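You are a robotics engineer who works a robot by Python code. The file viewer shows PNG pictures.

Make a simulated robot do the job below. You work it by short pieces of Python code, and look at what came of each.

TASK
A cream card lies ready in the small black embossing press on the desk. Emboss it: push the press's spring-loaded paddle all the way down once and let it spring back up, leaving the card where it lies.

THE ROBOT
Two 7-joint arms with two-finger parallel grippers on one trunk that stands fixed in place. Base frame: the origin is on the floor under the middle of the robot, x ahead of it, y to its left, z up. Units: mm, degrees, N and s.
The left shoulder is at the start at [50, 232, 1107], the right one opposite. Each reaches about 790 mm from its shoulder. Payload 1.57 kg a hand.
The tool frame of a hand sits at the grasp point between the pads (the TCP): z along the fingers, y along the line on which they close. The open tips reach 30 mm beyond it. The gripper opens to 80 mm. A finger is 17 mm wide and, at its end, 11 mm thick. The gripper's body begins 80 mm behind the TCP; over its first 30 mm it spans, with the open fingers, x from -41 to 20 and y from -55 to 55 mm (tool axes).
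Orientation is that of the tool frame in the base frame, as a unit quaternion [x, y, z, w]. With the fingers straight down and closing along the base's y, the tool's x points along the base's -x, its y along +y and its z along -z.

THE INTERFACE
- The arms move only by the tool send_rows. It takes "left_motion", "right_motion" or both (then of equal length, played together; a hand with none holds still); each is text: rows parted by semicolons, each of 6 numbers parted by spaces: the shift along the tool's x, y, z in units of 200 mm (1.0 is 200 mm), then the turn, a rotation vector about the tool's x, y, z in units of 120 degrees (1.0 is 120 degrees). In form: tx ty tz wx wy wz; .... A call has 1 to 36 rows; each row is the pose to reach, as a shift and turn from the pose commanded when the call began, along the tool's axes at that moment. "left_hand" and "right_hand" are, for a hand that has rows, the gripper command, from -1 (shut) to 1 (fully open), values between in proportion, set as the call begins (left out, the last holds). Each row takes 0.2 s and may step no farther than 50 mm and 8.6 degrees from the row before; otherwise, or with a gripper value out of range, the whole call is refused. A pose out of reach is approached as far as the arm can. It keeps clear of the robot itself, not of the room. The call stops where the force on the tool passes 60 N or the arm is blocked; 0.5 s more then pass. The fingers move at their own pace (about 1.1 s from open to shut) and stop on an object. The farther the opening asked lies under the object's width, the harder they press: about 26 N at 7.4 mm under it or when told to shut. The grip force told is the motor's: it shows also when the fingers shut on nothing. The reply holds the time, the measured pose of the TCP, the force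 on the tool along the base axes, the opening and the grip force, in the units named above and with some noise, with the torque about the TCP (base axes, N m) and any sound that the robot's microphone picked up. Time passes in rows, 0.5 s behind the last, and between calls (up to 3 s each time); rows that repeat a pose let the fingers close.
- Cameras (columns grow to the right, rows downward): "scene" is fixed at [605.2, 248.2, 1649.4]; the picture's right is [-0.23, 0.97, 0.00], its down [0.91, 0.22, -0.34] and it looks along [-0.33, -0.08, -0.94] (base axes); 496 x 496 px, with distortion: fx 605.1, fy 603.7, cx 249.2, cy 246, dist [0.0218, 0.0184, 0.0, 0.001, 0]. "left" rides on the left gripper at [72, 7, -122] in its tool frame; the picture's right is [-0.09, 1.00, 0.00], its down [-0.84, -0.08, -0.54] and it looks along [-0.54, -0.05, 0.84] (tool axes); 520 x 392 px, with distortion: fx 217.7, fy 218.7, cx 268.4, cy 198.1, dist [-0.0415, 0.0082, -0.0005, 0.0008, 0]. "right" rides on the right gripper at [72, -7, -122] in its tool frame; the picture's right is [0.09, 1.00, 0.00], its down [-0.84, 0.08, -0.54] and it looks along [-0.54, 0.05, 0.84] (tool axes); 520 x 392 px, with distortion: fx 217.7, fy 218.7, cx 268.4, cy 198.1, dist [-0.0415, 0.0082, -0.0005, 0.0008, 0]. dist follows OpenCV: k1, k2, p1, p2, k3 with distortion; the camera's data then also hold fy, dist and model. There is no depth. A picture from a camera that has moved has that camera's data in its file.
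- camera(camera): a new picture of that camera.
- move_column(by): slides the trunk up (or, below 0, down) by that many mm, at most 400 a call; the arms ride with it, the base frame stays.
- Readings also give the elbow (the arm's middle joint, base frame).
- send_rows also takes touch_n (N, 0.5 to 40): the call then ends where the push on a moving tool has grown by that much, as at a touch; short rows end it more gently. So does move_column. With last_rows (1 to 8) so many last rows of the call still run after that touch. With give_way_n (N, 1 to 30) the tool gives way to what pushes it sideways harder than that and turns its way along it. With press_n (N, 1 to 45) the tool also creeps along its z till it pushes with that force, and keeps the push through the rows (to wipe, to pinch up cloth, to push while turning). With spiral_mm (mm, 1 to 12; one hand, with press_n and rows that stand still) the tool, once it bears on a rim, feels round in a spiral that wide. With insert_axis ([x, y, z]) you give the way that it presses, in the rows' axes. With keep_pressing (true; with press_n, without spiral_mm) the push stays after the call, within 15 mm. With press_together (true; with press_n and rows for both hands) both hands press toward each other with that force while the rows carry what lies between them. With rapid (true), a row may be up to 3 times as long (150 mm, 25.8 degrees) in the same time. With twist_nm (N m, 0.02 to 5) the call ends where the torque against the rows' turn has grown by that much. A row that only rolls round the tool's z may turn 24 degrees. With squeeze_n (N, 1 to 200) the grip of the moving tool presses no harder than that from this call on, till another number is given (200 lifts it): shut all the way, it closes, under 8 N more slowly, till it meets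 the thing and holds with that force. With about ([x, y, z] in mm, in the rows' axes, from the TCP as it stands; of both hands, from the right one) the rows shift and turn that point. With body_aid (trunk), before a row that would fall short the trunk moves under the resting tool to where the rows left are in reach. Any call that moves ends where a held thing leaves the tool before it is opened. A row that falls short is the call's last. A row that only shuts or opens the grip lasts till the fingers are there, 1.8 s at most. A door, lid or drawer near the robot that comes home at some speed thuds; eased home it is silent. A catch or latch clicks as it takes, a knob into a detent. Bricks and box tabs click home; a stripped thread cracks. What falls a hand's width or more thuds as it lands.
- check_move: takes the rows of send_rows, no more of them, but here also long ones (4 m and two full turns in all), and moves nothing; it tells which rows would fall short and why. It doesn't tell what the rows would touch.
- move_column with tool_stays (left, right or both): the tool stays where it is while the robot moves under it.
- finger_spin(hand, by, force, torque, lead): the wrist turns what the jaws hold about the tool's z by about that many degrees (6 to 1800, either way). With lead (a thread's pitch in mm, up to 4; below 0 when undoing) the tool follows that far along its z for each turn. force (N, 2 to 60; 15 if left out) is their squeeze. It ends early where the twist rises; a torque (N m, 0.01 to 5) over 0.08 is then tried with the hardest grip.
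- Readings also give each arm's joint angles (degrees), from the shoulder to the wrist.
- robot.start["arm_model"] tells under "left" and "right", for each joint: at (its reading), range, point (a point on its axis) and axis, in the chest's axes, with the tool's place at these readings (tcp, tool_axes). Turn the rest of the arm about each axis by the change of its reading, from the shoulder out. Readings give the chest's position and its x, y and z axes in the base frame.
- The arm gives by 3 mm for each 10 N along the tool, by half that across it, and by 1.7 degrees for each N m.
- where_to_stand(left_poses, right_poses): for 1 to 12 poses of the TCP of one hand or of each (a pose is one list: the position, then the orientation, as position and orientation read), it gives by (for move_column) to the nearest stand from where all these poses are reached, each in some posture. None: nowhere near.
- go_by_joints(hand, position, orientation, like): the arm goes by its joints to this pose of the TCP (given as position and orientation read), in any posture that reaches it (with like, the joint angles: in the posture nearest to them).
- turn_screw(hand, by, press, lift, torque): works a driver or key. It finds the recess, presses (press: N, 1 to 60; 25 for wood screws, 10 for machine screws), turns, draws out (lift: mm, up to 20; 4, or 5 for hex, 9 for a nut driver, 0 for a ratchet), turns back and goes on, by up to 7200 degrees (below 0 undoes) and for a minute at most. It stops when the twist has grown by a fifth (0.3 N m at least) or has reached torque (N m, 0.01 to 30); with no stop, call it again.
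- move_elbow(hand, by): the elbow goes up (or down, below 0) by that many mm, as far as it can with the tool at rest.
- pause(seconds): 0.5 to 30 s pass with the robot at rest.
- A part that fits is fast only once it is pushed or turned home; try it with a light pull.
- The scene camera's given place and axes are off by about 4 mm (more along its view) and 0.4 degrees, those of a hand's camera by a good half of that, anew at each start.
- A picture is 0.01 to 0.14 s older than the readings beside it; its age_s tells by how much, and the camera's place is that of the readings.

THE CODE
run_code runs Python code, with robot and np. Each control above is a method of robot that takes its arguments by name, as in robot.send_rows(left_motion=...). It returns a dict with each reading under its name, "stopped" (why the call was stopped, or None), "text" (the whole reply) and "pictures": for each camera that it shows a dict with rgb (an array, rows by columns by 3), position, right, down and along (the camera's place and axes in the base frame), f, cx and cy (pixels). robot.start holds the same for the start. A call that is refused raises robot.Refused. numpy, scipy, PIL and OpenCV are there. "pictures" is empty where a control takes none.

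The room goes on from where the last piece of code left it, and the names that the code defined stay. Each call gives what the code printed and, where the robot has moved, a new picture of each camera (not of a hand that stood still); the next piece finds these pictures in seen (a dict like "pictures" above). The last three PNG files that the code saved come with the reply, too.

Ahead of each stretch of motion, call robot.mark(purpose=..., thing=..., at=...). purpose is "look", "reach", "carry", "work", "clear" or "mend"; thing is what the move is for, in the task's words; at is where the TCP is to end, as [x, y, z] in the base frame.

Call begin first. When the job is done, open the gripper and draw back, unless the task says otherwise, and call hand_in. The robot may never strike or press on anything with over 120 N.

Request:
begin()

```text
The code runs in /workdir/runs/start0.
time_s: 0.0
left_position: [420.6, 383.9, 1124.9]
left_orientation: [-0.002, 1.0, 0.0, 0.0]
left_contact_force: [-1.1, -0.1, 0.3]
left_torque: [0.01, 0.01, -0.01]
left_grip_width: 80.0
left_gripper_force: 0.1
left_joint angles: [-23.5, 131.6, 33.8, 82.9, 127.1, -97.2, 16.1]
left_elbow: [145.1, 446.0, 1287.4]
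right_position: [346.5, -5.8, 1134.2]
right_orientation: [0.002, 1.0, 0.0, 0.0]
right_contact_force: [0.4, 0.5, -0.2]
right_torque: [0.01, 0.04, 0.01]
right_grip_width: 80.0
right_gripper_force: 0.0
right_joint angles: [117.4, 11.6, -75.8, 88.7, -62.0, 108.4, -94.7]
right_elbow: [307.3, -270.8, 1245.6]
trunk travel left (down, up): [-275.0, 168.0]
chest position: [0.3, -0.7, 1108.0]
chest axes: [[1.0, 0.0004, 0.0], [-0.0004, 1.0, 0.0], [0.0, 0.0, 1.0]]
at 0 s; pictures: scene, right, left
```

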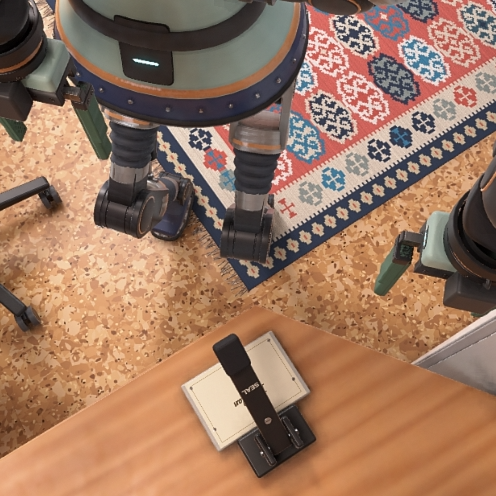

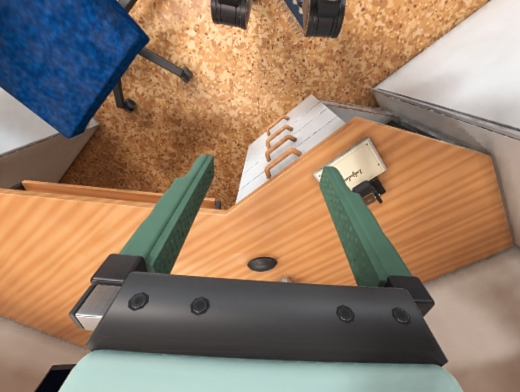

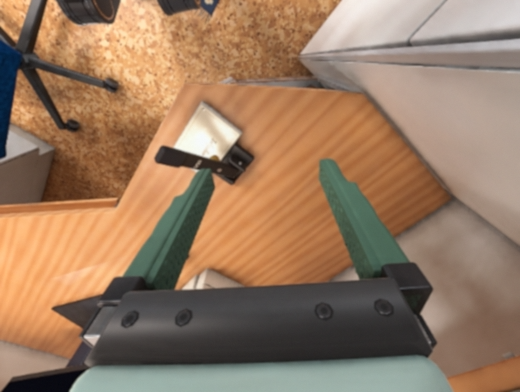

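```python
from PIL import Image
import cv2
print(robot.start.keys())
P=robot.start['pictures']
for k,v in P.items():
    print(k,{a:b for a,b in v.items() if a!='rgb'})
def crop(im,box,s,name):
    I=Image.fromarray(im).crop(box)
    I=I.resize((I.width*s,I.height*s),Image.BICUBIC); I.save(name)
crop(P['scene']['rgb'],(165,315,335,485),6,'s.png')
crop(P['left']['rgb'],(140,85,270,200),8,'l.png')
crop(P['right']['rgb'],(300,120,410,220),8,'r.png')
print(robot.start['arm_model'])
```

```text
dict_keys(['stopped', 'text', 'time_s', 'left_position', 'left_orientation', 'left_contact_force', 'left_torque', 'left_grip_width', 'left_gripper_force', 'left_joint angles', 'left_elbow', 'right_position', 'right_orientation', 'right_contact_force', 'right_torque', 'right_grip_width', 'right_gripper_force', 'right_joint angles', 'right_elbow', 'trunk travel left (down, up)', 'chest position', 'chest axes', 'pictures', 'arm_model'])
scene {'position': array([ 605.2,  248.2, 1649.4]), 'right': array([-0.2322,  0.9727,  0.    ]), 'down': array([ 0.9149,  0.2184, -0.3396]), 'along': array([-0.3303, -0.0789, -0.9406]), 'f': 605.1, 'cx': 249.2, 'cy': 246.0, 'fy': 603.7, 'dist': array([0.0218, 0.0184, 0.    , 0.001 , 0.    ]), 'model': 'radial', 'age_s': 0.092}
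right {'position': array([ 275.6,  -13.5, 1257.4]), 'right': array([-0.0902,  0.9959,  0.0014]), 'down': array([0.8378, 0.0752, 0.5408]), 'along': array([ 0.5385,  0.0499, -0.8411]), 'f': 217.7, 'cx': 268.4, 'cy': 198.1, 'fy': 218.7, 'dist': array([-0.0415,  0.0082, -0.0005,  0.0008,  0.    ]), 'model': 'radial', 'age_s': 0.104}
left {'position': array([ 347.9,  388.5, 1246.2]), 'right': array([ 9.110e-02,  9.958e-01, -9.000e-04]), 'down': array([ 0.8379, -0.0762,  0.5405]), 'along': array([ 0.5381, -0.05  , -0.8413]), 'f': 217.7, 'cx': 268.4, 'cy': 198.1, 'fy': 218.7, 'dist': array([-0.0415,  0.0082, -0.0005,  0.0008,  0.    ]), 'model': 'radial', 'age_s': 0.081}
{'left': {'at': [-23.47, 131.61, 33.84, 82.9, 127.08, -97.24, 16.1], 'range': [[-66.0, 170.0], [-23.0, 147.0], [-147.0, 147.0], [2.0, 144.0], [-164.0, 164.0], [-115.0, 115.0], [-172.0, 172.0]], 'point': [[50.0, 167.7, 0.0], [50.0, 232.1, 0.0], [73.4, 298.1, 53.8], [146.4, 444.9, 180.4], [236.3, 435.6, 203.9], [421.1, 382.4, 228.3], [421.1, 382.4, 173.3]], 'axis': [[0.0, -1.0, 0.0], [0.9173, 0.0, -0.3982], [-0.2644, -0.7477, -0.6091], [0.2635, 0.5515, -0.7914], [-0.9533, 0.2746, -0.126], [-0.2768, -0.9609, 0.0], [-0.0001, 0.0, 1.0]], 'slides': [False, False, False, False, False, False, False], 'tcp': [421.1, 382.4, 18.3], 'tool_axes': [[-1.0, -0.0006, -0.0001], [-0.0006, 1.0, 0.0], [0.0001, 0.0, -1.0]]}, 'right': {'at': [117.44, 11.58, -75.84, 88.69, -62.04, 108.45, -94.74], 'range': [[-66.0, 170.0], [-23.0, 147.0], [-147.0, 147.0], [2.0, 144.0], [-164.0, 164.0], [-115.0, 115.0], [-172.0, 172.0]], 'point': [[50.0, -167.7, 0.0], [50.0, -232.1, 0.0], [126.8, -249.8, 39.9], [307.2, -272.2, 139.1], [331.9, -190.5, 176.9], [347.4, -7.3, 238.3], [347.4, -7.3, 183.3]], 'axis': [[0.0, -1.0, 0.0], [0.4608, 0.0, -0.8875],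 [0.8694, -0.2008, 0.4515], [-0.4904, -0.2396, 0.8379], [0.0799, 0.945, 0.317], [-0.9965, 0.0841, 0.0004], [-0.0003, 0.0007, -1.0]], 'slides': [False, False, False, False, False, False, False], 'tcp': [347.3, -7.2, 28.3], 'tool_axes': [[-1.0, 0.0014, 0.0003], [0.0014, 1.0, 0.0007], [-0.0003, 0.0007, -1.0]]}}
at 0 s; pictures: s.png, l.png, r.png
```

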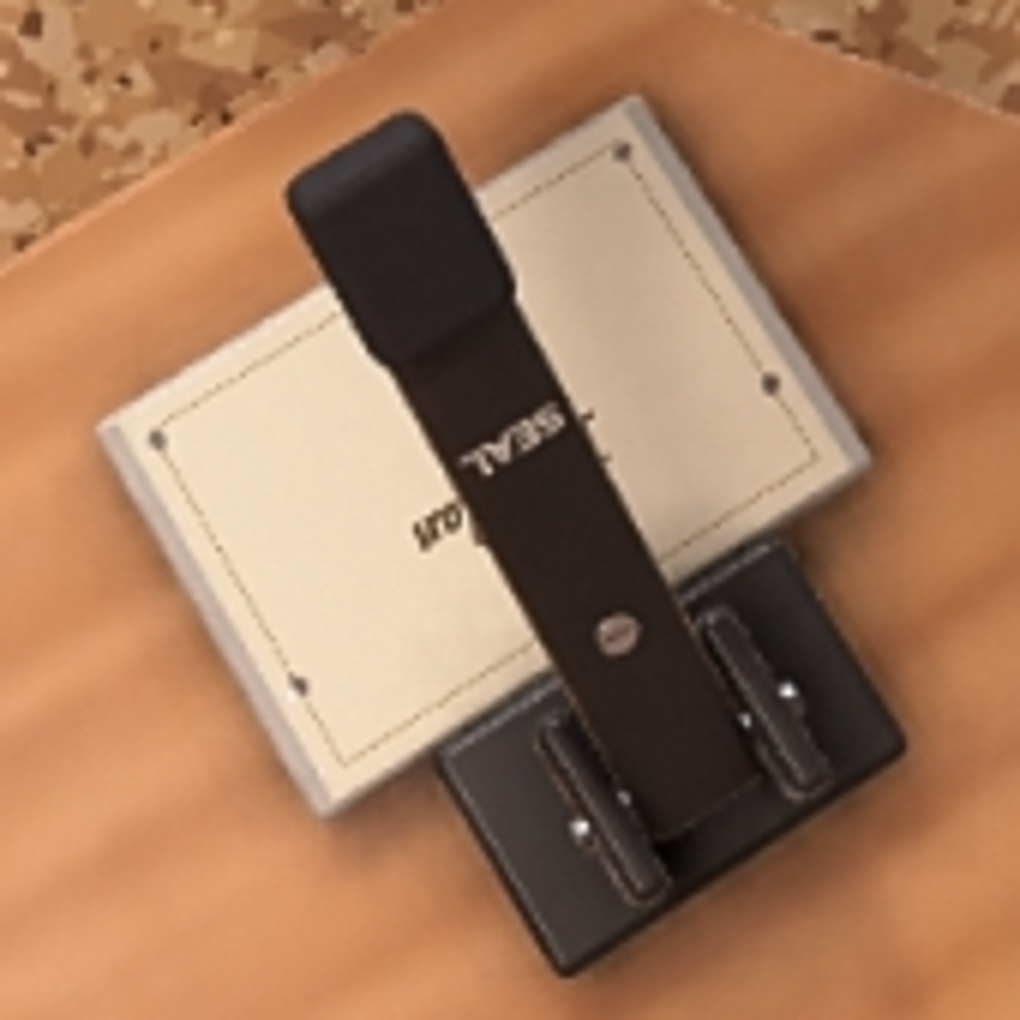

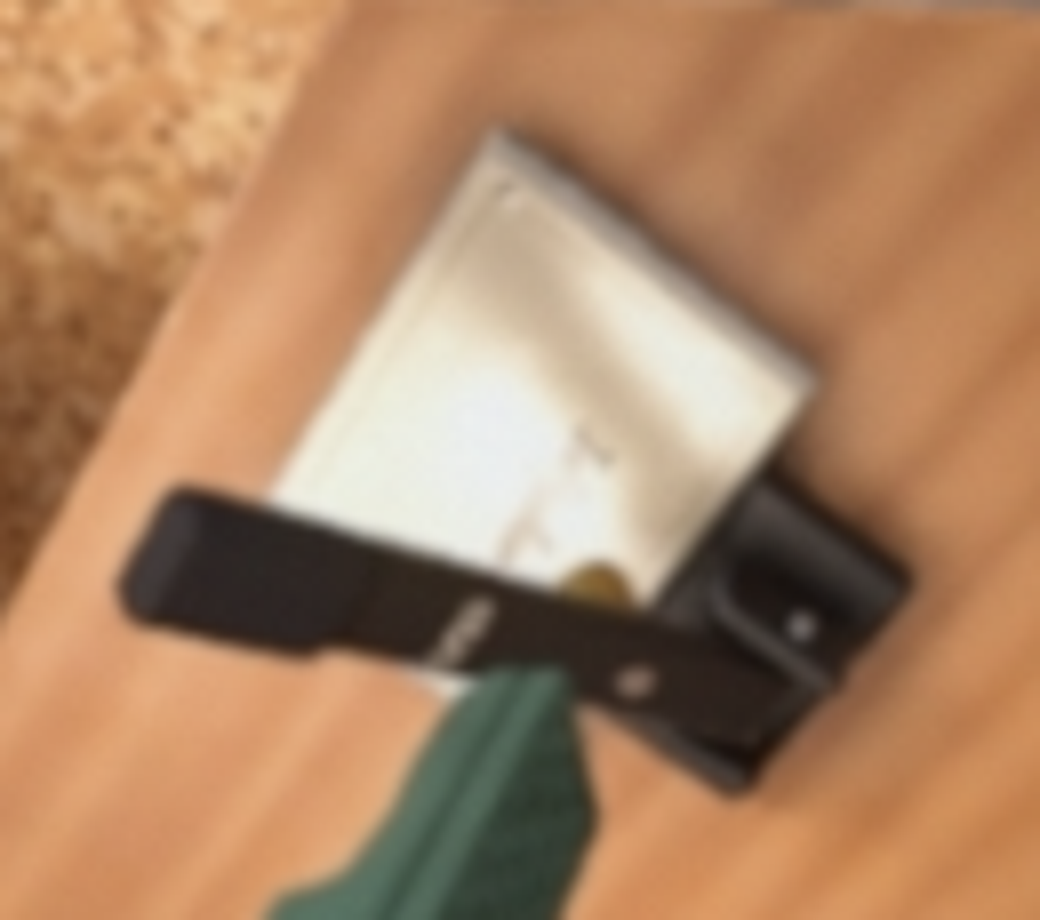

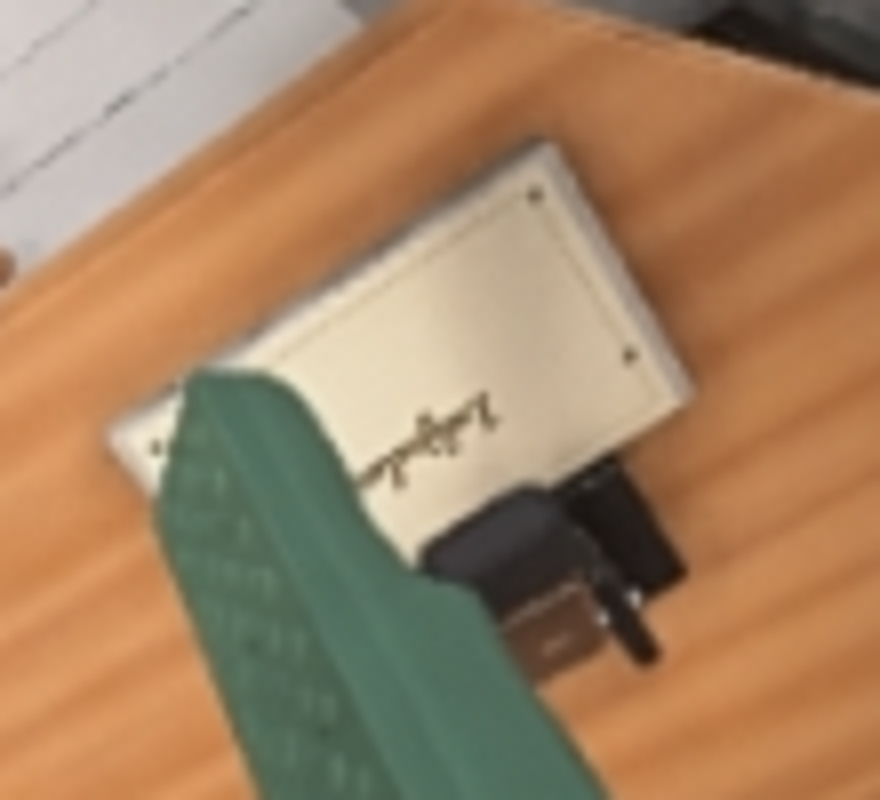

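```python
def ray(c,uv):
    K=np.array([[c['f'],0,c['cx']],[0,c['fy'],c['cy']],[0,0,1]])
    n=cv2.undistortPoints(np.array([[uv]],float),K,np.array(c['dist']))[0,0]
    d=n[0]*np.array(c['right'])+n[1]*np.array(c['down'])+np.array(c['along'])
    return np.array(c['position']),d/np.linalg.norm(d)
def proj(c,p):
    q=np.array(p,float)-c['position']
    q=np.array([q@c['right'],q@c['down'],q@c['along']])
    K=np.array([[c['f'],0,c['cx']],[0,c['fy'],c['cy']],[0,0,1]])
    return cv2.projectPoints(q[None],np.zeros(3),np.zeros(3),K,np.array(c['dist']))[0][0,0]
def tri(*rs):
    A=np.zeros((3,3));b=np.zeros(3)
    for o,d in rs:
        M=np.eye(3)-np.outer(d,d);A+=M;b+=M@o
    p=np.linalg.solve(A,b)
    return p.round(1),[round(float(np.linalg.norm(np.cross(p-o,d))),1) for o,d in rs]
def onz(r,z):
    o,d=r;return (o+d*(z-o[2])/d[2]).round(1)
S=lambda x,y:ray(P['scene'],(165+x/6-.5,315+y/6-.5))
L=lambda x,y:ray(P['left'],(140+x/8-.5,85+y/8-.5))
R_=lambda x,y:ray(P['right'],(300+x/8-.5,120+y/8-.5))
print('bed c1',tri(S(637,95),L(497,128),R_(549,143)))
print('bed c2',tri(S(872,461),L(817,381),R_(695,397)))
print('bed c3',tri(S(98,428),R_(106,433)))
print('dot1',tri(S(622,151),R_(535,195)))
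print('dot2',tri(S(770,384),R_(630,355)))
print('dot3',tri(S(157,439),R_(158,447)))
print('screw',tri(S(617,634),L(635,682),R_(556,641)))
print('seal',tri(S(513,440),L(465,635)))
print('pin',tri(S(789,691),L(802,626)))
print('tip +',tri(S(420,112),L(180,487),R_(533,484)))
print('tip -',tri(S(288,188),L(118,590),R_(422,550)))
print('grip end +',tri(S(515,293),L(375,545)))
print('grip end -',tri(S(380,362),L(320,655)))
print('base',tri(S(907,745),L(914,580),R_(688,574)))
print('base2',tri(S(566,977),L(738,798)))
```

```text
bed c1 (array([410.5, 237.6, 744.9]), [2.7, 2.0, 1.6])
bed c2 (array([485.8, 312.8, 746.1]), [2.4, 2.2, 1.6])
bed c3 (array([521.7, 126. , 738.9]), [1.6, 1.6])
dot1 (array([426.6, 236.3, 750.2]), [1.9, 1.9])
dot2 (array([474.1, 284. , 750.2]), [1.8, 1.8])
dot3 (array([521.5, 141.8, 746.7]), [1.7, 1.7])
screw (array([544.4, 260.1, 809.8]), [1.8, 0.9, 1.3])
seal (array([513.4, 227.7, 838.2]), [0.6, 0.6])
pin (array([546.4, 301.5, 772.9]), [1.0, 1.0])
tip + (array([455.7, 193.7, 884.8]), [0.8, 0.6, 0.6])
tip - (array([477.2, 171.3, 884.6]), [1.8, 0.4, 1.7])
grip end + (array([483.5, 219.9, 853.7]), [1.2, 1.2])
grip end - (array([506.9, 197.3, 857.3]), [1.6, 1.6])
base (array([548.2, 333.4, 749.1]), [2.4, 2.9, 2.1])
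base2 (array([618.4, 265.3, 741.6]), [0.4, 0.4])
at 0 s; pictures: none, as the robot has not moved
```

```python
from scipy.spatial.transform import Rotation as Rot
u=np.array([-1,-1,0])/2**.5; v=np.array([-1,1,0])/2**.5; Z=np.array([0,0,1.])
piv=np.array([566.1,281.8,773.])
def pad(s,n,th):
    t=np.radians(th); return piv+u*(s*np.cos(t)-n*np.sin(t))+Z*(s*np.sin(t)+n*np.cos(t))
Rw=Rot.from_matrix(np.c_[v,-u,-Z])
print(np.linalg.det(Rw.as_matrix()),Rw.as_quat())
def rows(p0,R0,poses):
    out=[]
    for p,R in poses:
        t=R0.inv().apply(np.array(p)-p0)/200; w=np.degrees((R0.inv()*R).as_rotvec())/120
        out.append(' '.join('%.5f'%x for x in [*t,*w]))
    return '; '.join(out)
p0=np.array(robot.start['left_position']);R0=Rot.from_quat(robot.start['left_orientation'])
tcp=lambda th,s=147,n=19:pad(s,n,th)-u*10+Z*30
hover=tcp(32.5)+Z*45
print(hover)
def path(p0,R0,p1,R1,N):
    rv=(R0.inv()*R1).as_rotvec()
    out=[]
    for i in range(1,N+1):
        a=(1-np.cos(np.pi*i/N))/2
        out.append((p0+(p1-p0)*a,R0*Rot.from_rotvec(rv*a)))
    return out
ap=path(p0,R0,hover,Rw,10)
r=robot.check_move(left_motion=rows(p0,R0,ap+[(tcp(t),Rw) for t in (32,24,16,8,0,-5)]))
print(r['text'])
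```

```text
0.9999999999999999 [ 0.38268343  0.92387953 -0.         -0.        ]
[492.7236354 208.4236354 943.0074799]
left hand would fall short: row 13, 14, 15, 16 (row 13: joint 1, 2 at its end (1 is at the shoulder); short by 21.0 mm and 0.0 degrees; another posture of the arm reaches the last pose; with body_aid the robot looks for a place from which the rows are in reach)
at 0 s; pictures: scene
```

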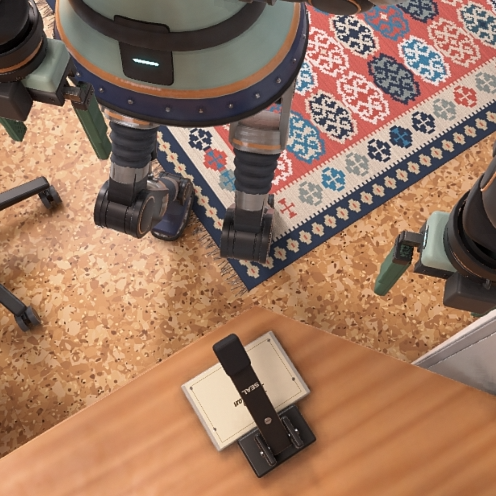

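```python
from scipy.optimize import least_squares
M=robot.start['arm_model']['left']
at=np.array(M['at']);rng=np.array(M['range']);pts=np.array(M['point']);axs=np.array(M['axis'])
chest=np.array(robot.start['chest position'])
def fk(q,dz=0):
    Rr=Rot.identity();t=np.zeros(3);J=[]
    for i in range(7):
        J.append(Rr.apply(pts[i])+t+chest+Z*dz)
        Ri=Rot.from_rotvec(axs[i]/np.linalg.norm(axs[i])*np.radians(q[i]-at[i]))
        t=t+Rr.apply(pts[i]-Ri.apply(pts[i]));Rr=Rr*Ri
    return Rr.apply(M['tcp'])+t+chest+Z*dz,Rr*Rot.from_matrix(np.array(M['tool_axes']).T),J
def ik(p,R,q0,dz=0,ez=None,w=0.02):
    def f(q):
        a,b,J=fk(q,dz)
        e=[*(a-p),*(np.degrees((b.inv()*R).as_rotvec())*3),*((q-q0)*w)]
        if ez is not None:e.append((J[3][2]-ez)*.3)
        return e
    s=least_squares(f,np.clip(q0,rng[:,0]+1,rng[:,1]-1),bounds=(rng[:,0],rng[:,1]))
    a,b,J=fk(s.x,dz)
    return s.x.round(1),round(np.linalg.norm(a-p),1),J[3].round()
for name,p in (('hover',hover),('low',tcp(-3))):
    q=at.copy()
    for ez in (1280,1240,1200,1160,1120,1080,1040,1000):
        q,e,el=ik(p,Rw,q,0,ez);print(name,ez,q,e,el)
for dz in (-60,-120,-180):
    q=at.copy()
    for p in (hover,tcp(15),tcp(-3)):
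        q,e,el=ik(p,Rw,q,dz);print(dz,q,e,el)
print(robot.where_to_stand(left_poses=[[*hover,*Rw.as_quat()],[*tcp(-3),*Rw.as_quat()]])['text'])
```

```text
hover 1280 [-55.6 147.   47.2  90.2 120.  -68.7  -3.9] 4.2 [ 268.  380. 1241.]
hover 1240 [-58.3 147.   50.6  88.4 118.2 -71.8  -3.4] 1.0 [ 274.  379. 1232.]
hover 1200 [-66.  143.4  62.8  87.8 109.9 -79.1  -0.3] 0.0 [ 280.  393. 1200.]
hover 1160 [-66.  142.9  63.   88.3 109.7 -78.9  -0.2] 0.8 [ 278.  395. 1200.]
hover 1120 [-6.600e+01  1.425e+02  6.310e+01  8.870e+01  1.094e+02 -7.860e+01
 -1.000e-01] 1.7 [ 277.  397. 1199.]
hover 1080 [-66.  142.   63.2  89.2 109.2 -78.4  -0. ] 2.5 [ 276.  399. 1199.]
hover 1040 [-6.600e+01  1.416e+02  6.330e+01  8.970e+01  1.090e+02 -7.810e+01
  1.000e-01] 3.4 [ 275.  401. 1198.]
hover 1000 [-66.  141.1  63.5  90.2 108.8 -77.9   0.2] 4.3 [ 273.  403. 1198.]
low 1280 [-66.  147.   41.1  99.9 107.  -48.5   7.6] 17.0 [ 289.  381. 1198.]
low 1240 [-66.  147.   41.1  99.8 107.  -48.4   7.6] 16.9 [ 289.  381. 1198.]
low 1200 [-66.  147.   41.   99.8 107.  -48.4   7.5] 16.8 [ 289.  381. 1198.]
low 1160 [-66.  147.   41.   99.8 107.1 -48.3   7.5] 16.8 [ 289.  381. 1198.]
low 1120 [-66.  147.   40.9  99.8 107.1 -48.2   7.4] 16.7 [ 289.  381. 1198.]
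low 1080 [-66.  147.   40.9  99.8 107.1 -48.2   7.4] 16.7 [ 289.  381. 1198.]
low 1040 [-66.  147.   40.8  99.8 107.2 -48.1   7.3] 16.6 [ 289.  381. 1198.]
low 1000 [-66.  147.   40.8  99.8 107.2 -48.    7.3] 16.5 [ 289.  381. 1198.]
-60 [-54.5 147.   55.5  84.7 120.6 -81.   -4.8] 0.0 [ 265.  378. 1187.]
-60 [-61.1 147.   52.3  92.9 114.4 -69.7   2.4] 0.0 [ 280.  379. 1161.]
-60 [-66.  147.   51.5  95.6 109.4 -64.2   6.4] 1.6 [ 289.  379. 1141.]
-120 [-53.8 147.   64.4  79.  119.9 -92.1  -5.3] 0.0 [ 263.  377. 1133.]
-120 [-59.4 144.8  61.3  90.8 114.8 -80.7   2.2] 0.0 [ 271.  387. 1107.]
-120 [-63.2 144.9  59.2  94.6 111.2 -74.8   5.7] 0.0 [ 279.  387. 1092.]
-180 [ -62.7  147.    89.6   71.9  108.  -109.7   -2.9] 2.3 [ 279.  375. 1046.]
-180 [-66.  143.1  81.6  86.2 108.7 -97.5   4.1] 0.0 [ 277.  392. 1026.]
-180 [-66.  142.4  74.4  91.9 108.8 -89.    6.5] 0.0 [ 276.  396. 1023.]
by: 0.0
at 0 s; pictures: scene
```

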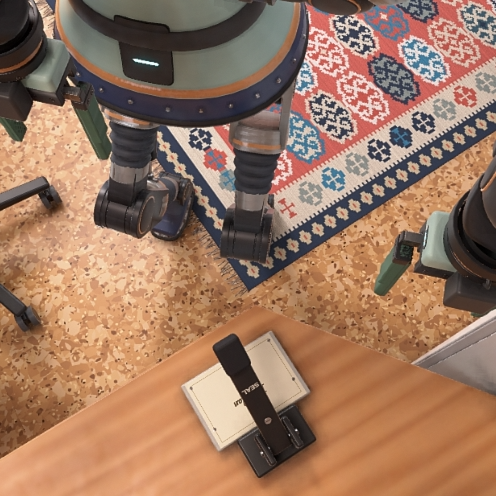

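```python
from scipy.optimize import minimize
np.set_printoptions(suppress=True)
def best(p,R,q0,dz):
    def eq(x):
        a,b,J=fk(x[:7],dz);return np.r_[a-p,np.degrees((b.inv()*R).as_rotvec())]
    s=minimize(lambda x:-x[7],np.r_[q0,0],constraints=[{'type':'eq','fun':eq},{'type':'ineq','fun':lambda x:np.r_[x[:7]-rng[:,0]-x[7],rng[:,1]-x[:7]-x[7]]}],method='SLSQP')
    return s.x.round(1),s.success
q0=np.array([-58,145,52,90,118,-72,0.])
for dz in (0,-60,-120):
  for tilt in (0,10,16,24):
    Rt=Rot.from_rotvec(-v*np.radians(tilt))*Rw
    if Rt.apply([0,0,1])@u<0: Rt=Rot.from_rotvec(v*np.radians(tilt))*Rw
    for th in (32.5,-3):
        p=pad(147,19,th)-u*10-Rt.apply([0,0,30])
        print(dz,tilt,th,*best(p,Rt,q0,dz))
print(ik(hover,Rw,np.array([110,35,-120,90,110,-70,0.])))
print(ik(hover,Rw,np.array([90,35,-80,90,-70,70,170.])))
```

```text
0 0 32.5 [-65.3 146.3  52.7  88.5 112.5 -69.   -1.1   0.7] True
0 0 -3 [-70.8 151.8  44.8  92.6 108.8 -55.    6.5  -4.8] True
0 10 32.5 [-66.5 147.5  49.8  79.2 126.5 -71.1 -13.8  -0.5] True
0 10 -3 [-71.3 152.3  41.4  84.3 127.  -55.8 -10.7  -5.3] True
0 16 32.5 [-67.9 148.9  47.7  72.9 134.8 -73.8 -21.   -1.9] True
0 16 -3 [-72.4 153.4  39.1  78.4 137.9 -58.3 -20.6  -6.4] True
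0 24 32.5 [-70.5 151.5  44.4  63.5 145.9 -79.2 -30.1  -4.5] True
0 24 -3 [-74.8 155.8  35.2  69.5 151.9 -64.1 -32.5  -8.8] True
-60 0 32.5 [-63.1 144.1  61.1  87.3 112.5 -79.6  -1.2   2.9] True
-60 0 -3 [-66.5 147.5  51.9  94.8 109.4 -64.9   6.3  -0.5] True
-60 10 32.5 [-64.2 145.2  58.4  78.1 124.2 -81.4 -11.5   1.8] True
-60 10 -3 [-67.  148.   48.7  86.7 124.3 -65.3  -7.6  -1. ] True
-60 16 32.5 [-65.5 146.5  56.5  72.  131.2 -83.7 -17.4   0.5] True
-60 16 -3 [-67.9 148.9  46.5  81.1 133.3 -67.2 -15.7  -1.9] True
-60 24 32.5 [-67.8 148.8  53.7  63.  140.5 -88.1 -24.9  -1.8] True
-60 24 -3 [-69.9 150.9  43.1  72.9 145.1 -71.5 -25.8  -3.9] True
-120 0 32.5 [-62.5 143.5  71.1  83.5 111.8 -90.8  -1.5   3.5] True
-120 0 -3 [-63.7 144.7  59.9  94.6 110.8 -75.2   5.8   2.3] True
-120 10 32.5 [-63.7 144.7  68.7  74.3 121.7 -92.5  -9.6   2.3] True
-120 10 -3 [-64.  145.   56.6  86.6 123.2 -75.5  -5.4   2. ] True
-120 16 32.5 [-64.8 145.8  67.1  68.3 127.6 -94.5 -14.3   1.2] True
-120 16 -3 [-64.8 145.8  54.5  81.2 130.7 -76.9 -12.    1.2] True
-120 24 32.5 [-67.  148.   64.8  59.5 135.3 -98.4 -20.4  -1. ] True
-120 24 -3 [-66.6 147.6  51.3  73.6 140.7 -80.2 -20.4  -0.6] True
(array([ 115.6,   35.9, -119.8,   87.8,  111.6,  -77.7,   -0.9]), np.float64(0.0), array([ 279.,  390., 1207.]))
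(array([ 127.5,   27.3, -140.3,   87.8,  -52.3,   65.8,  172. ]), np.float64(0.0), array([ 272.,  355., 1259.]))
at 0 s; pictures: none, as the robot has not moved
```

```python
for dz in (-100,-130,-150,-170,-200,-230):
    for nm,p in (('hov',hover),('32',tcp(32.5)),('15',tcp(15)),('0',tcp(0)),('-8',tcp(-8))):
        print(dz,nm,*best(p,Rw,q0,dz))
print('desk corner',tri(ray(P['scene'],(255,305)),ray(P['left'],(186,82)),ray(P['right'],(356,117))))
print('knee',tri(ray(P['scene'],(245,250)),ray(P['right'],(323,25))))
Image.fromarray(P['left']['rgb']).resize((1040,784),Image.BICUBIC).save('l.png')
Image.fromarray(P['right']['rgb']).resize((1040,784),Image.BICUBIC).save('r.png')
```

```text
-100 hov [-62.9 143.9  75.9  81.2 111.  -95.8  -1.6   3.1] True
-100 32 [-62.5 143.5  67.5  85.1 112.2 -87.   -1.4   3.5] True
-100 15 [-62.9 143.9  62.8  91.8 111.6 -79.7   3.5   3.1] True
-100 0 [-64.1 145.1  58.2  94.7 110.5 -73.1   5.8   1.9] True
-100 -8 [-65.  146.   55.5  95.1 110.  -69.5   6.2   1. ] True
-130 hov [ -63.9  144.9   82.6   77.7  109.3 -102.1   -1.7    2.1] True
-130 32 [-62.6 143.6  73.   82.6 111.6 -92.8  -1.5   3.4] True
-130 15 [-62.4 143.4  67.6  90.2 111.9 -85.2   3.3   3.6] True
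-130 0 [-63.1 144.1  62.5  93.9 111.2 -78.4   5.5   2.9] True
-130 -8 [-63.8 144.8  59.6  94.7 110.7 -74.7   6.    2.2] True
-150 hov [ -64.9  145.9   87.8   75.   107.4 -106.7   -1.9    1.1] True
-150 32 [-63.  144.   77.   80.7 110.8 -96.8  -1.6   3. ] True
-150 15 [-62.3 143.3  71.   88.8 111.9 -88.9   3.2   3.7] True
-150 0 [-62.6 143.6  65.5  93.  111.5 -82.    5.4   3.4] True
-150 -8 [-63.1 144.1  62.4  94.1 111.1 -78.3   5.8   2.9] True
-170 hov [ -64.1  147.3   90.    72.   107.1 -109.8   -2.7   -0.3] True
-170 32 [ -63.6  144.6   81.4   78.4  109.7 -101.    -1.7    2.4] True
-170 15 [-62.5 143.5  74.6  87.1 111.7 -92.8   3.1   3.5] True
-170 0 [-62.4 143.4  68.7  91.9 111.8 -85.6   5.3   3.6] True
-170 -8 [-62.7 143.7  65.5  93.3 111.5 -81.9   5.7   3.3] True
-200 hov [ -61.   149.9   90.    66.6  108.2 -112.9   -4.8   -2.9] True
-200 32 [ -65.2  146.2   89.3   74.3  106.8 -107.9   -1.9    0.8] True
-200 15 [-63.1 144.1  80.7  84.1 110.9 -98.9   3.1   2.9] True
-200 0 [-62.4 143.4  73.9  89.6 111.8 -91.3   5.1   3.6] True
-200 -8 [-62.3 143.3  70.4  91.4 111.8 -87.4   5.5   3.7] True
-230 hov [ -58.1  152.9   90.    60.2  108.8 -116.2   -7.4   -5.9] True
-230 32 [ -62.5  148.5   90.    69.4  107.8 -111.3   -3.7   -1.5] True
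-230 15 [ -64.4  145.4   87.8   80.3  109.1 -105.5    3.     1.6] True
-230 0 [-62.9 143.9  79.8  86.7 111.4 -97.3   5.1   3.1] True
-230 -8 [-62.5 143.5  75.8  89.  111.8 -93.2   5.4   3.5] True
desk corner (array([372.3, 204.7, 720. ]), [2.7, 1.5, 1.4])
knee (array([174.1, 142.6, 411.1]), [8.7, 8.7])
at 0 s; pictures: l.png, r.png
```

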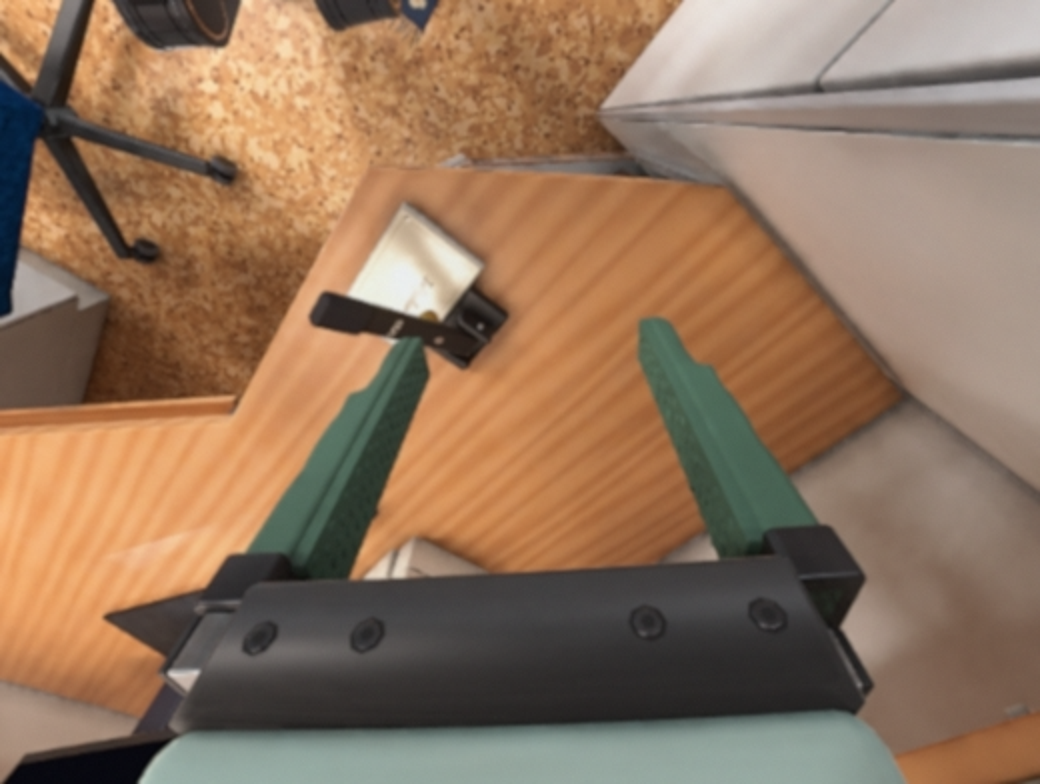

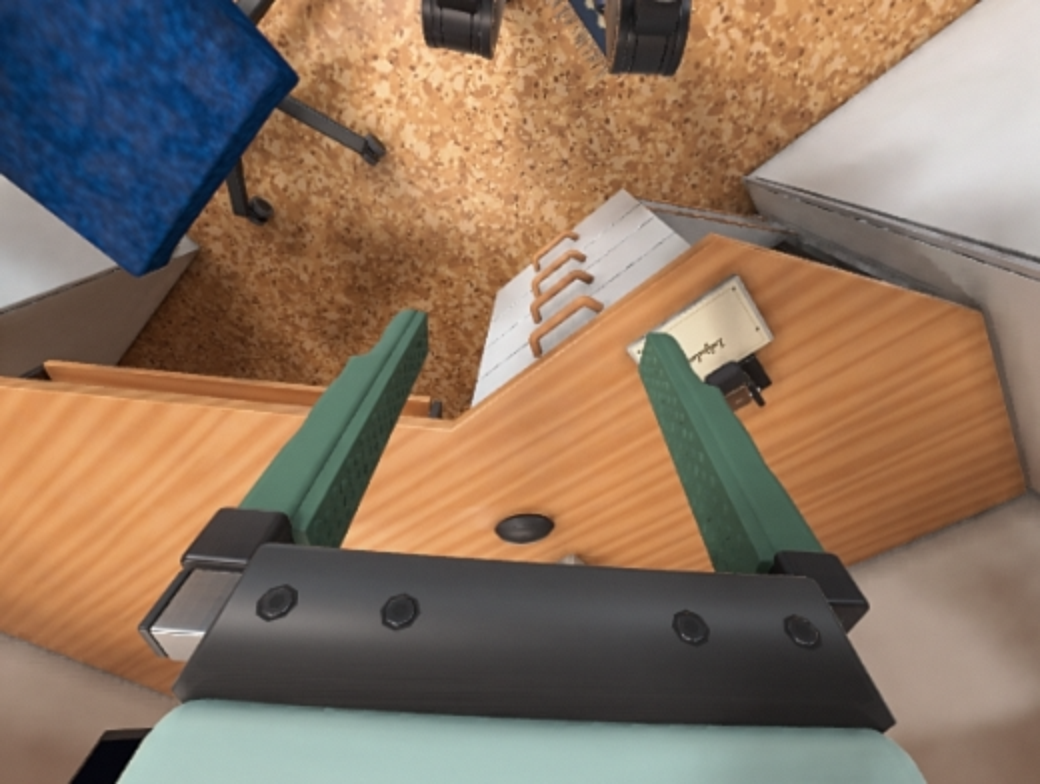

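```python
for dz in (90,110,130,150):
    ap=path(p0,R0,hover+Z*dz,Rw,10)
    r=robot.check_move(left_motion=rows(p0,R0,ap+[(tcp(t)+Z*dz,Rw) for t in (32,28,24,20,16,12,8,4,0,-4,-8)]))
    print(dz,r['text'])
r=robot.check_move(left_motion=rows(p0,R0,path(p0,R0,hover,Rw,10)+[(tcp(t),Rw) for t in (32,28,24,20,16)]));print(r['text'])
```

```text
90 every row is in reach
110 every row is in reach
130 every row is in reach
150 every row is in reach
left hand would fall short: row 14, 15 (row 14: joint 1, 2 at its end (1 is at the shoulder); short by 9.0 mm and 0.0 degrees; another posture of the arm reaches the last pose; with body_aid the robot looks for a place from which the rows are in reach)
at 0 s; pictures: scene
```

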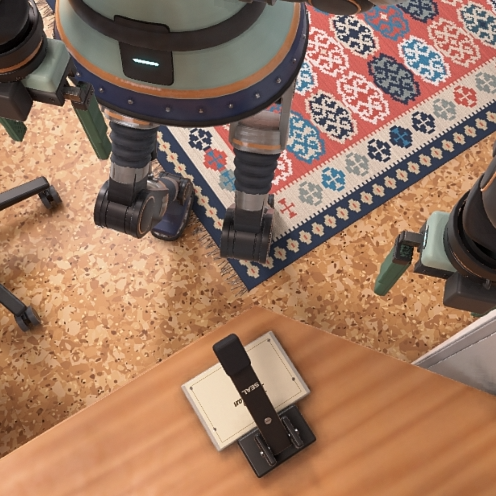

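```python
robot.mark(purpose='reach',thing="the press's paddle",at=[round(float(x)) for x in hover])
r=robot.move_column(by=-130)
print(r['text'])
last=r
```

```text
time_s: 2.2
left_position: [422.0, 382.8, 995.5]
left_orientation: [-0.001, 1.0, 0.0, 0.0]
left_contact_force: [0.5, -1.0, 0.1]
left_torque: [-0.03, 0.01, -0.01]
left_grip_width: 80.0
left_gripper_force: 0.0
left_joint angles: [-23.6, 131.5, 34.0, 83.1, 126.9, -97.2, 16.3]
left_elbow: [148.7, 446.9, 1159.3]
right_position: [346.9, -7.2, 1005.7]
right_orientation: [0.001, 1.0, 0.0, 0.0]
right_contact_force: [-0.2, -0.7, -0.5]
right_torque: [0.01, 0.02, 0.02]
right_grip_width: 80.0
right_gripper_force: 0.1
right_joint angles: [117.4, 11.6, -75.8, 88.9, -62.1, 108.3, -94.6]
right_elbow: [305.5, -272.8, 1117.0]
trunk travel left (down, up): [-145.0, 298.0]
chest position: [0.5, 1.1, 978.0]
chest axes: [[1.0, 0.0, -0.0001], [0.0, 1.0, 0.0], [0.0001, 0.0, 1.0]]
at 2 s; pictures: scene, right, left
```

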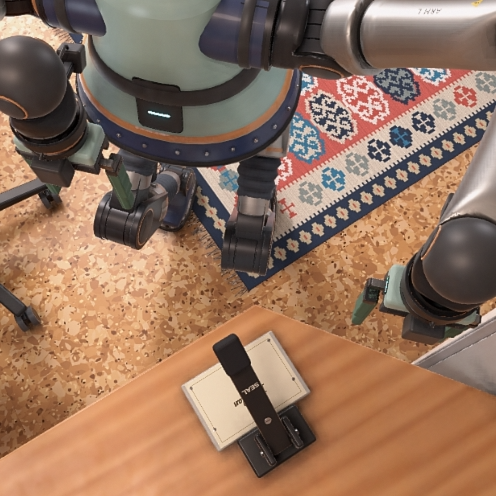

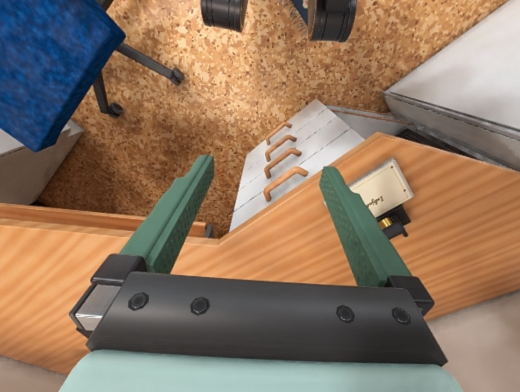

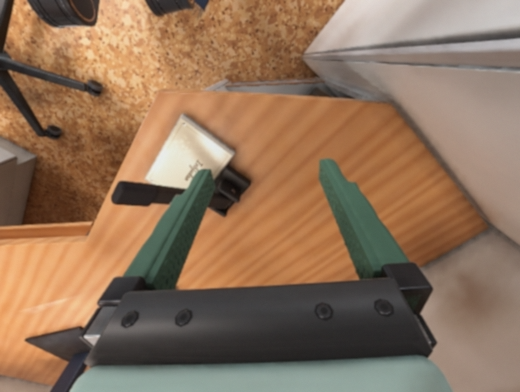

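```python
P2=dict(seen)
def avg(cam,n=6):
    ps=[robot.camera(camera=cam)['pictures'][cam] for _ in range(n)]
    c=dict(ps[-1]);c['rgb']=np.mean([p['rgb'] for p in ps],0).round().astype(np.uint8)
    for k in ('position','right','down','along'):c[k]=np.mean([p[k] for p in ps],0)
    return c
Lc=avg('left');Rc=avg('right');Sc=avg('scene')
def gam(im,g=.6):return (255*(im/255.)**g).astype(np.uint8)
crop(gam(Lc['rgb']),(100,105,260,225),7,'l.png')
crop(gam(Rc['rgb']),(335,150,425,245),10,'r.png')
crop(gam(Sc['rgb']),(165,315,335,485),6,'s.png')
for nm,p in (('tip+',(455.7,193.7,884.8)),('tip-',(477.2,171.3,884.6)),('pin',(546.4,301.5,772.9)),('c1',(410.5,237.6,744.9)),('c2',(485.8,312.8,746.1))):
    print(nm,((proj(Lc,p)+.5-(100,105))*7).round(),((proj(Rc,p)+.5-(335,150))*10).round())
```

```text
tip+ [123. 542.] [638. 736.]
tip- [ 64. 654.] [436. 838.]
pin [913. 606.] [680. 764.]
c1 [557.  70.] [587.  90.]
c2 [928. 346.] [787. 462.]
at 2 s; pictures: l.png, r.png, s.png
```

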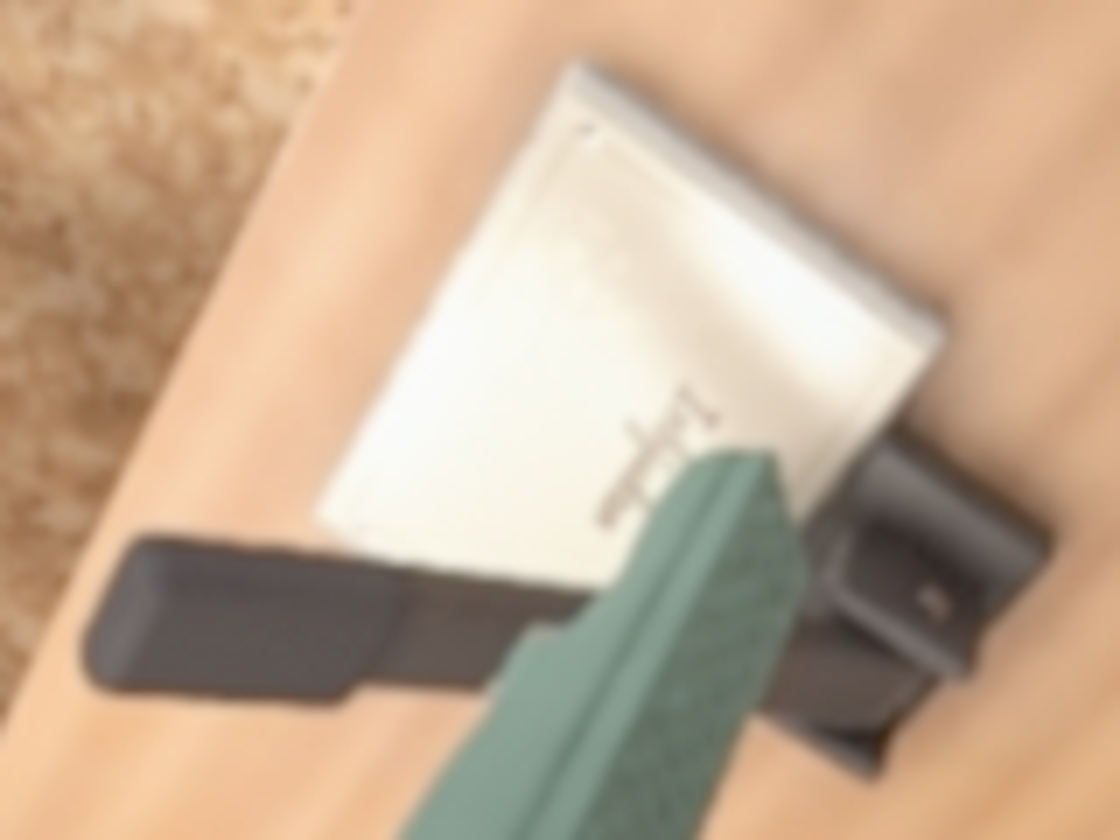

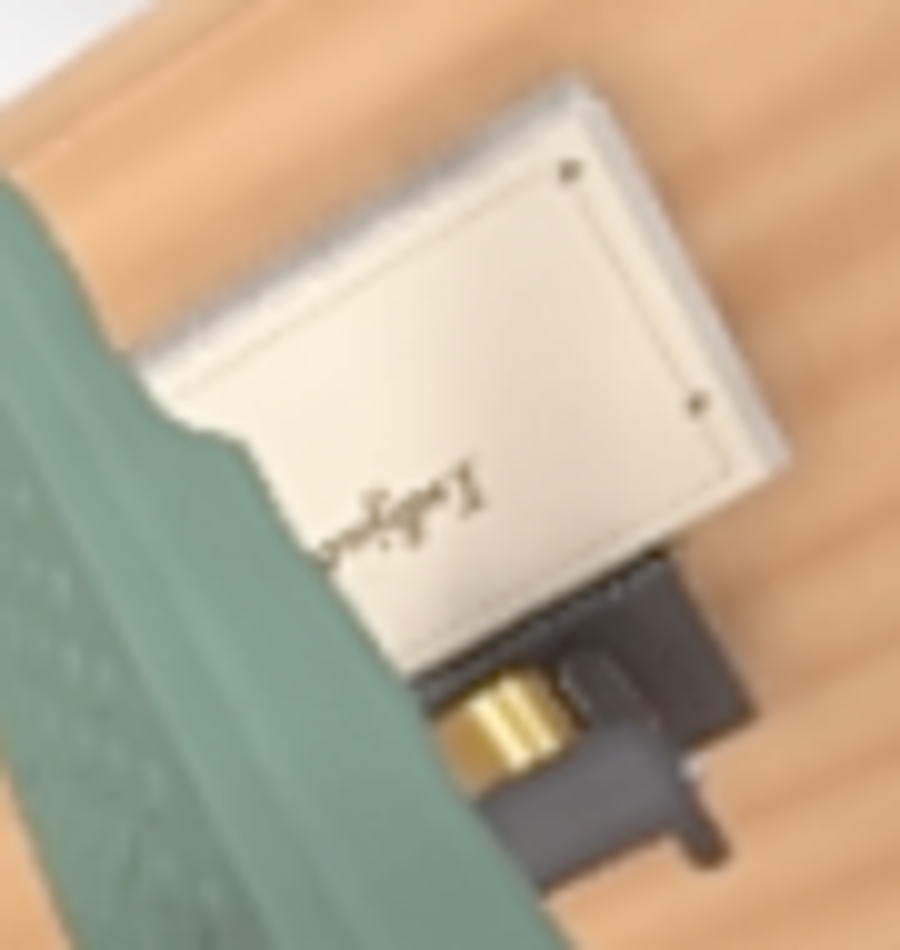

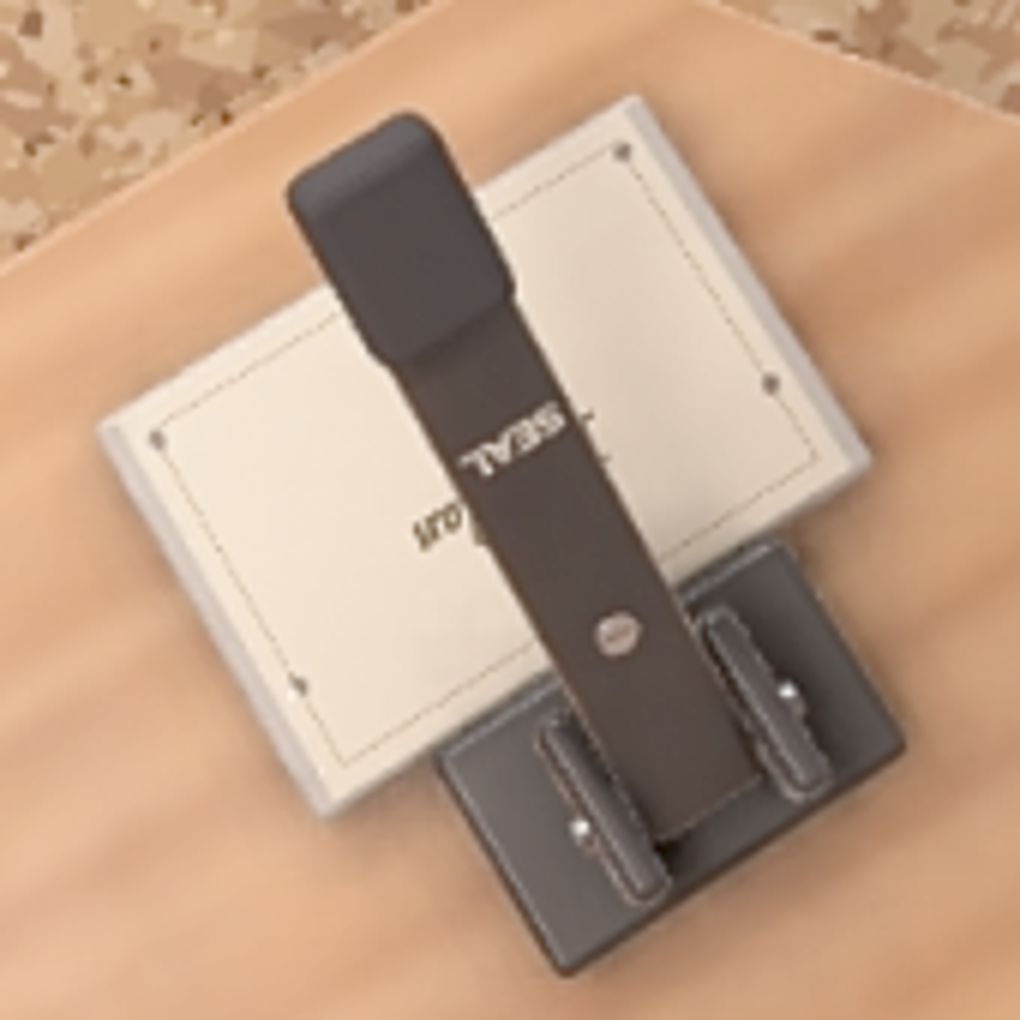

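```python
p1=np.array(last['left_position']);R1=Rot.from_quat(last['left_orientation'])
m=rows(p1,R1,path(p1,R1,hover,Rw,10))
c=robot.check_move(left_motion=m)['text'];print(c)
if 'every row' in c:
    robot.mark(purpose='reach',thing="the press's paddle",at=[round(float(x)) for x in hover])
    last=robot.send_rows(left_motion=m,left_hand=-1)
    print(last['text'])
```

```text
every row is in reach
time_s: 4.6
left_position: [491.3, 207.5, 942.8]
left_orientation: [0.382, 0.924, 0.0, -0.001]
left_contact_force: [-0.4, -0.4, 0.0]
left_torque: [0.0, 0.02, -0.01]
left_grip_width: 0.0
left_gripper_force: 17.8
left_joint angles: [-56.0, 146.8, 69.8, 77.5, 117.2, -96.1, -4.3]
left_elbow: [264.2, 379.3, 1112.6]
right_position: [347.8, -7.3, 1004.2]
right_orientation: [0.002, 1.0, 0.0, 0.0]
right_contact_force: [0.2, 0.6, 0.5]
right_torque: [-0.02, -0.01, -0.01]
right_grip_width: 80.0
right_gripper_force: 0.0
right_joint angles: [117.4, 11.6, -75.8, 88.7, -62.0, 108.5, -94.7]
right_elbow: [308.2, -274.1, 1116.3]
left joints allow a turn about the tool's z of: [170.0, -170.0]
trunk travel left (down, up): [-145.0, 298.0]
chest position: [1.5, -0.5, 977.0]
chest axes: [[1.0, 0.0, -0.0002], [0.0, 1.0, -0.0002], [0.0002, 0.0002, 1.0]]
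at 5 s; pictures: scene, left
```

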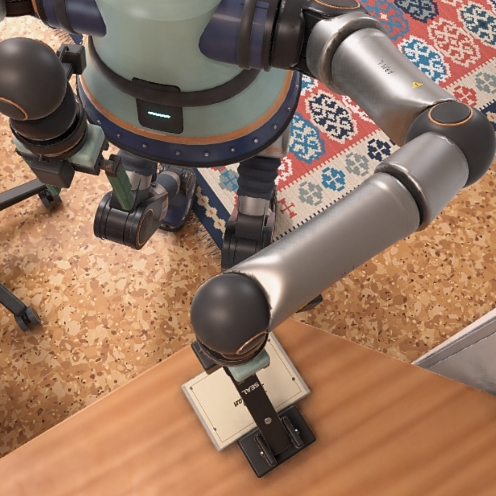

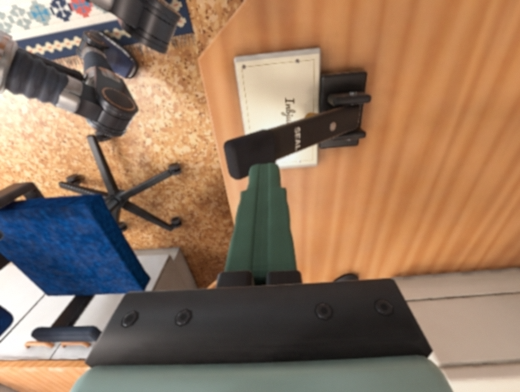

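```python
L3=avg('left');R3=avg('right');S3=avg('scene')
crop(gam(L3['rgb']),(210,35,385,200),6,'l.png')
crop(gam(R3['rgb']),(335,150,475,320),6,'r.png')
for nm,p in (('tip+',(455.7,193.7,884.8)),('tip-',(477.2,171.3,884.6)),('pin',(546.4,301.5,772.9)),('c1',(410.5,237.6,744.9)),('c2',(485.8,312.8,746.1)),('screw',(544.4,260.1,809.8)),('seal',(513.4,227.7,838.2)),('contact',pad(147,19,32.5))):
    print(nm,((proj(L3,p)+.5-(210,35))*6).round())
```

```text
tip+ [ 93. 659.]
tip- [129. 856.]
pin [853. 361.]
c1 [145. 144.]
c2 [662.  89.]
screw [739. 559.]
seal [522. 630.]
contact [298. 706.]
at 5 s; pictures: l.png, r.png
```

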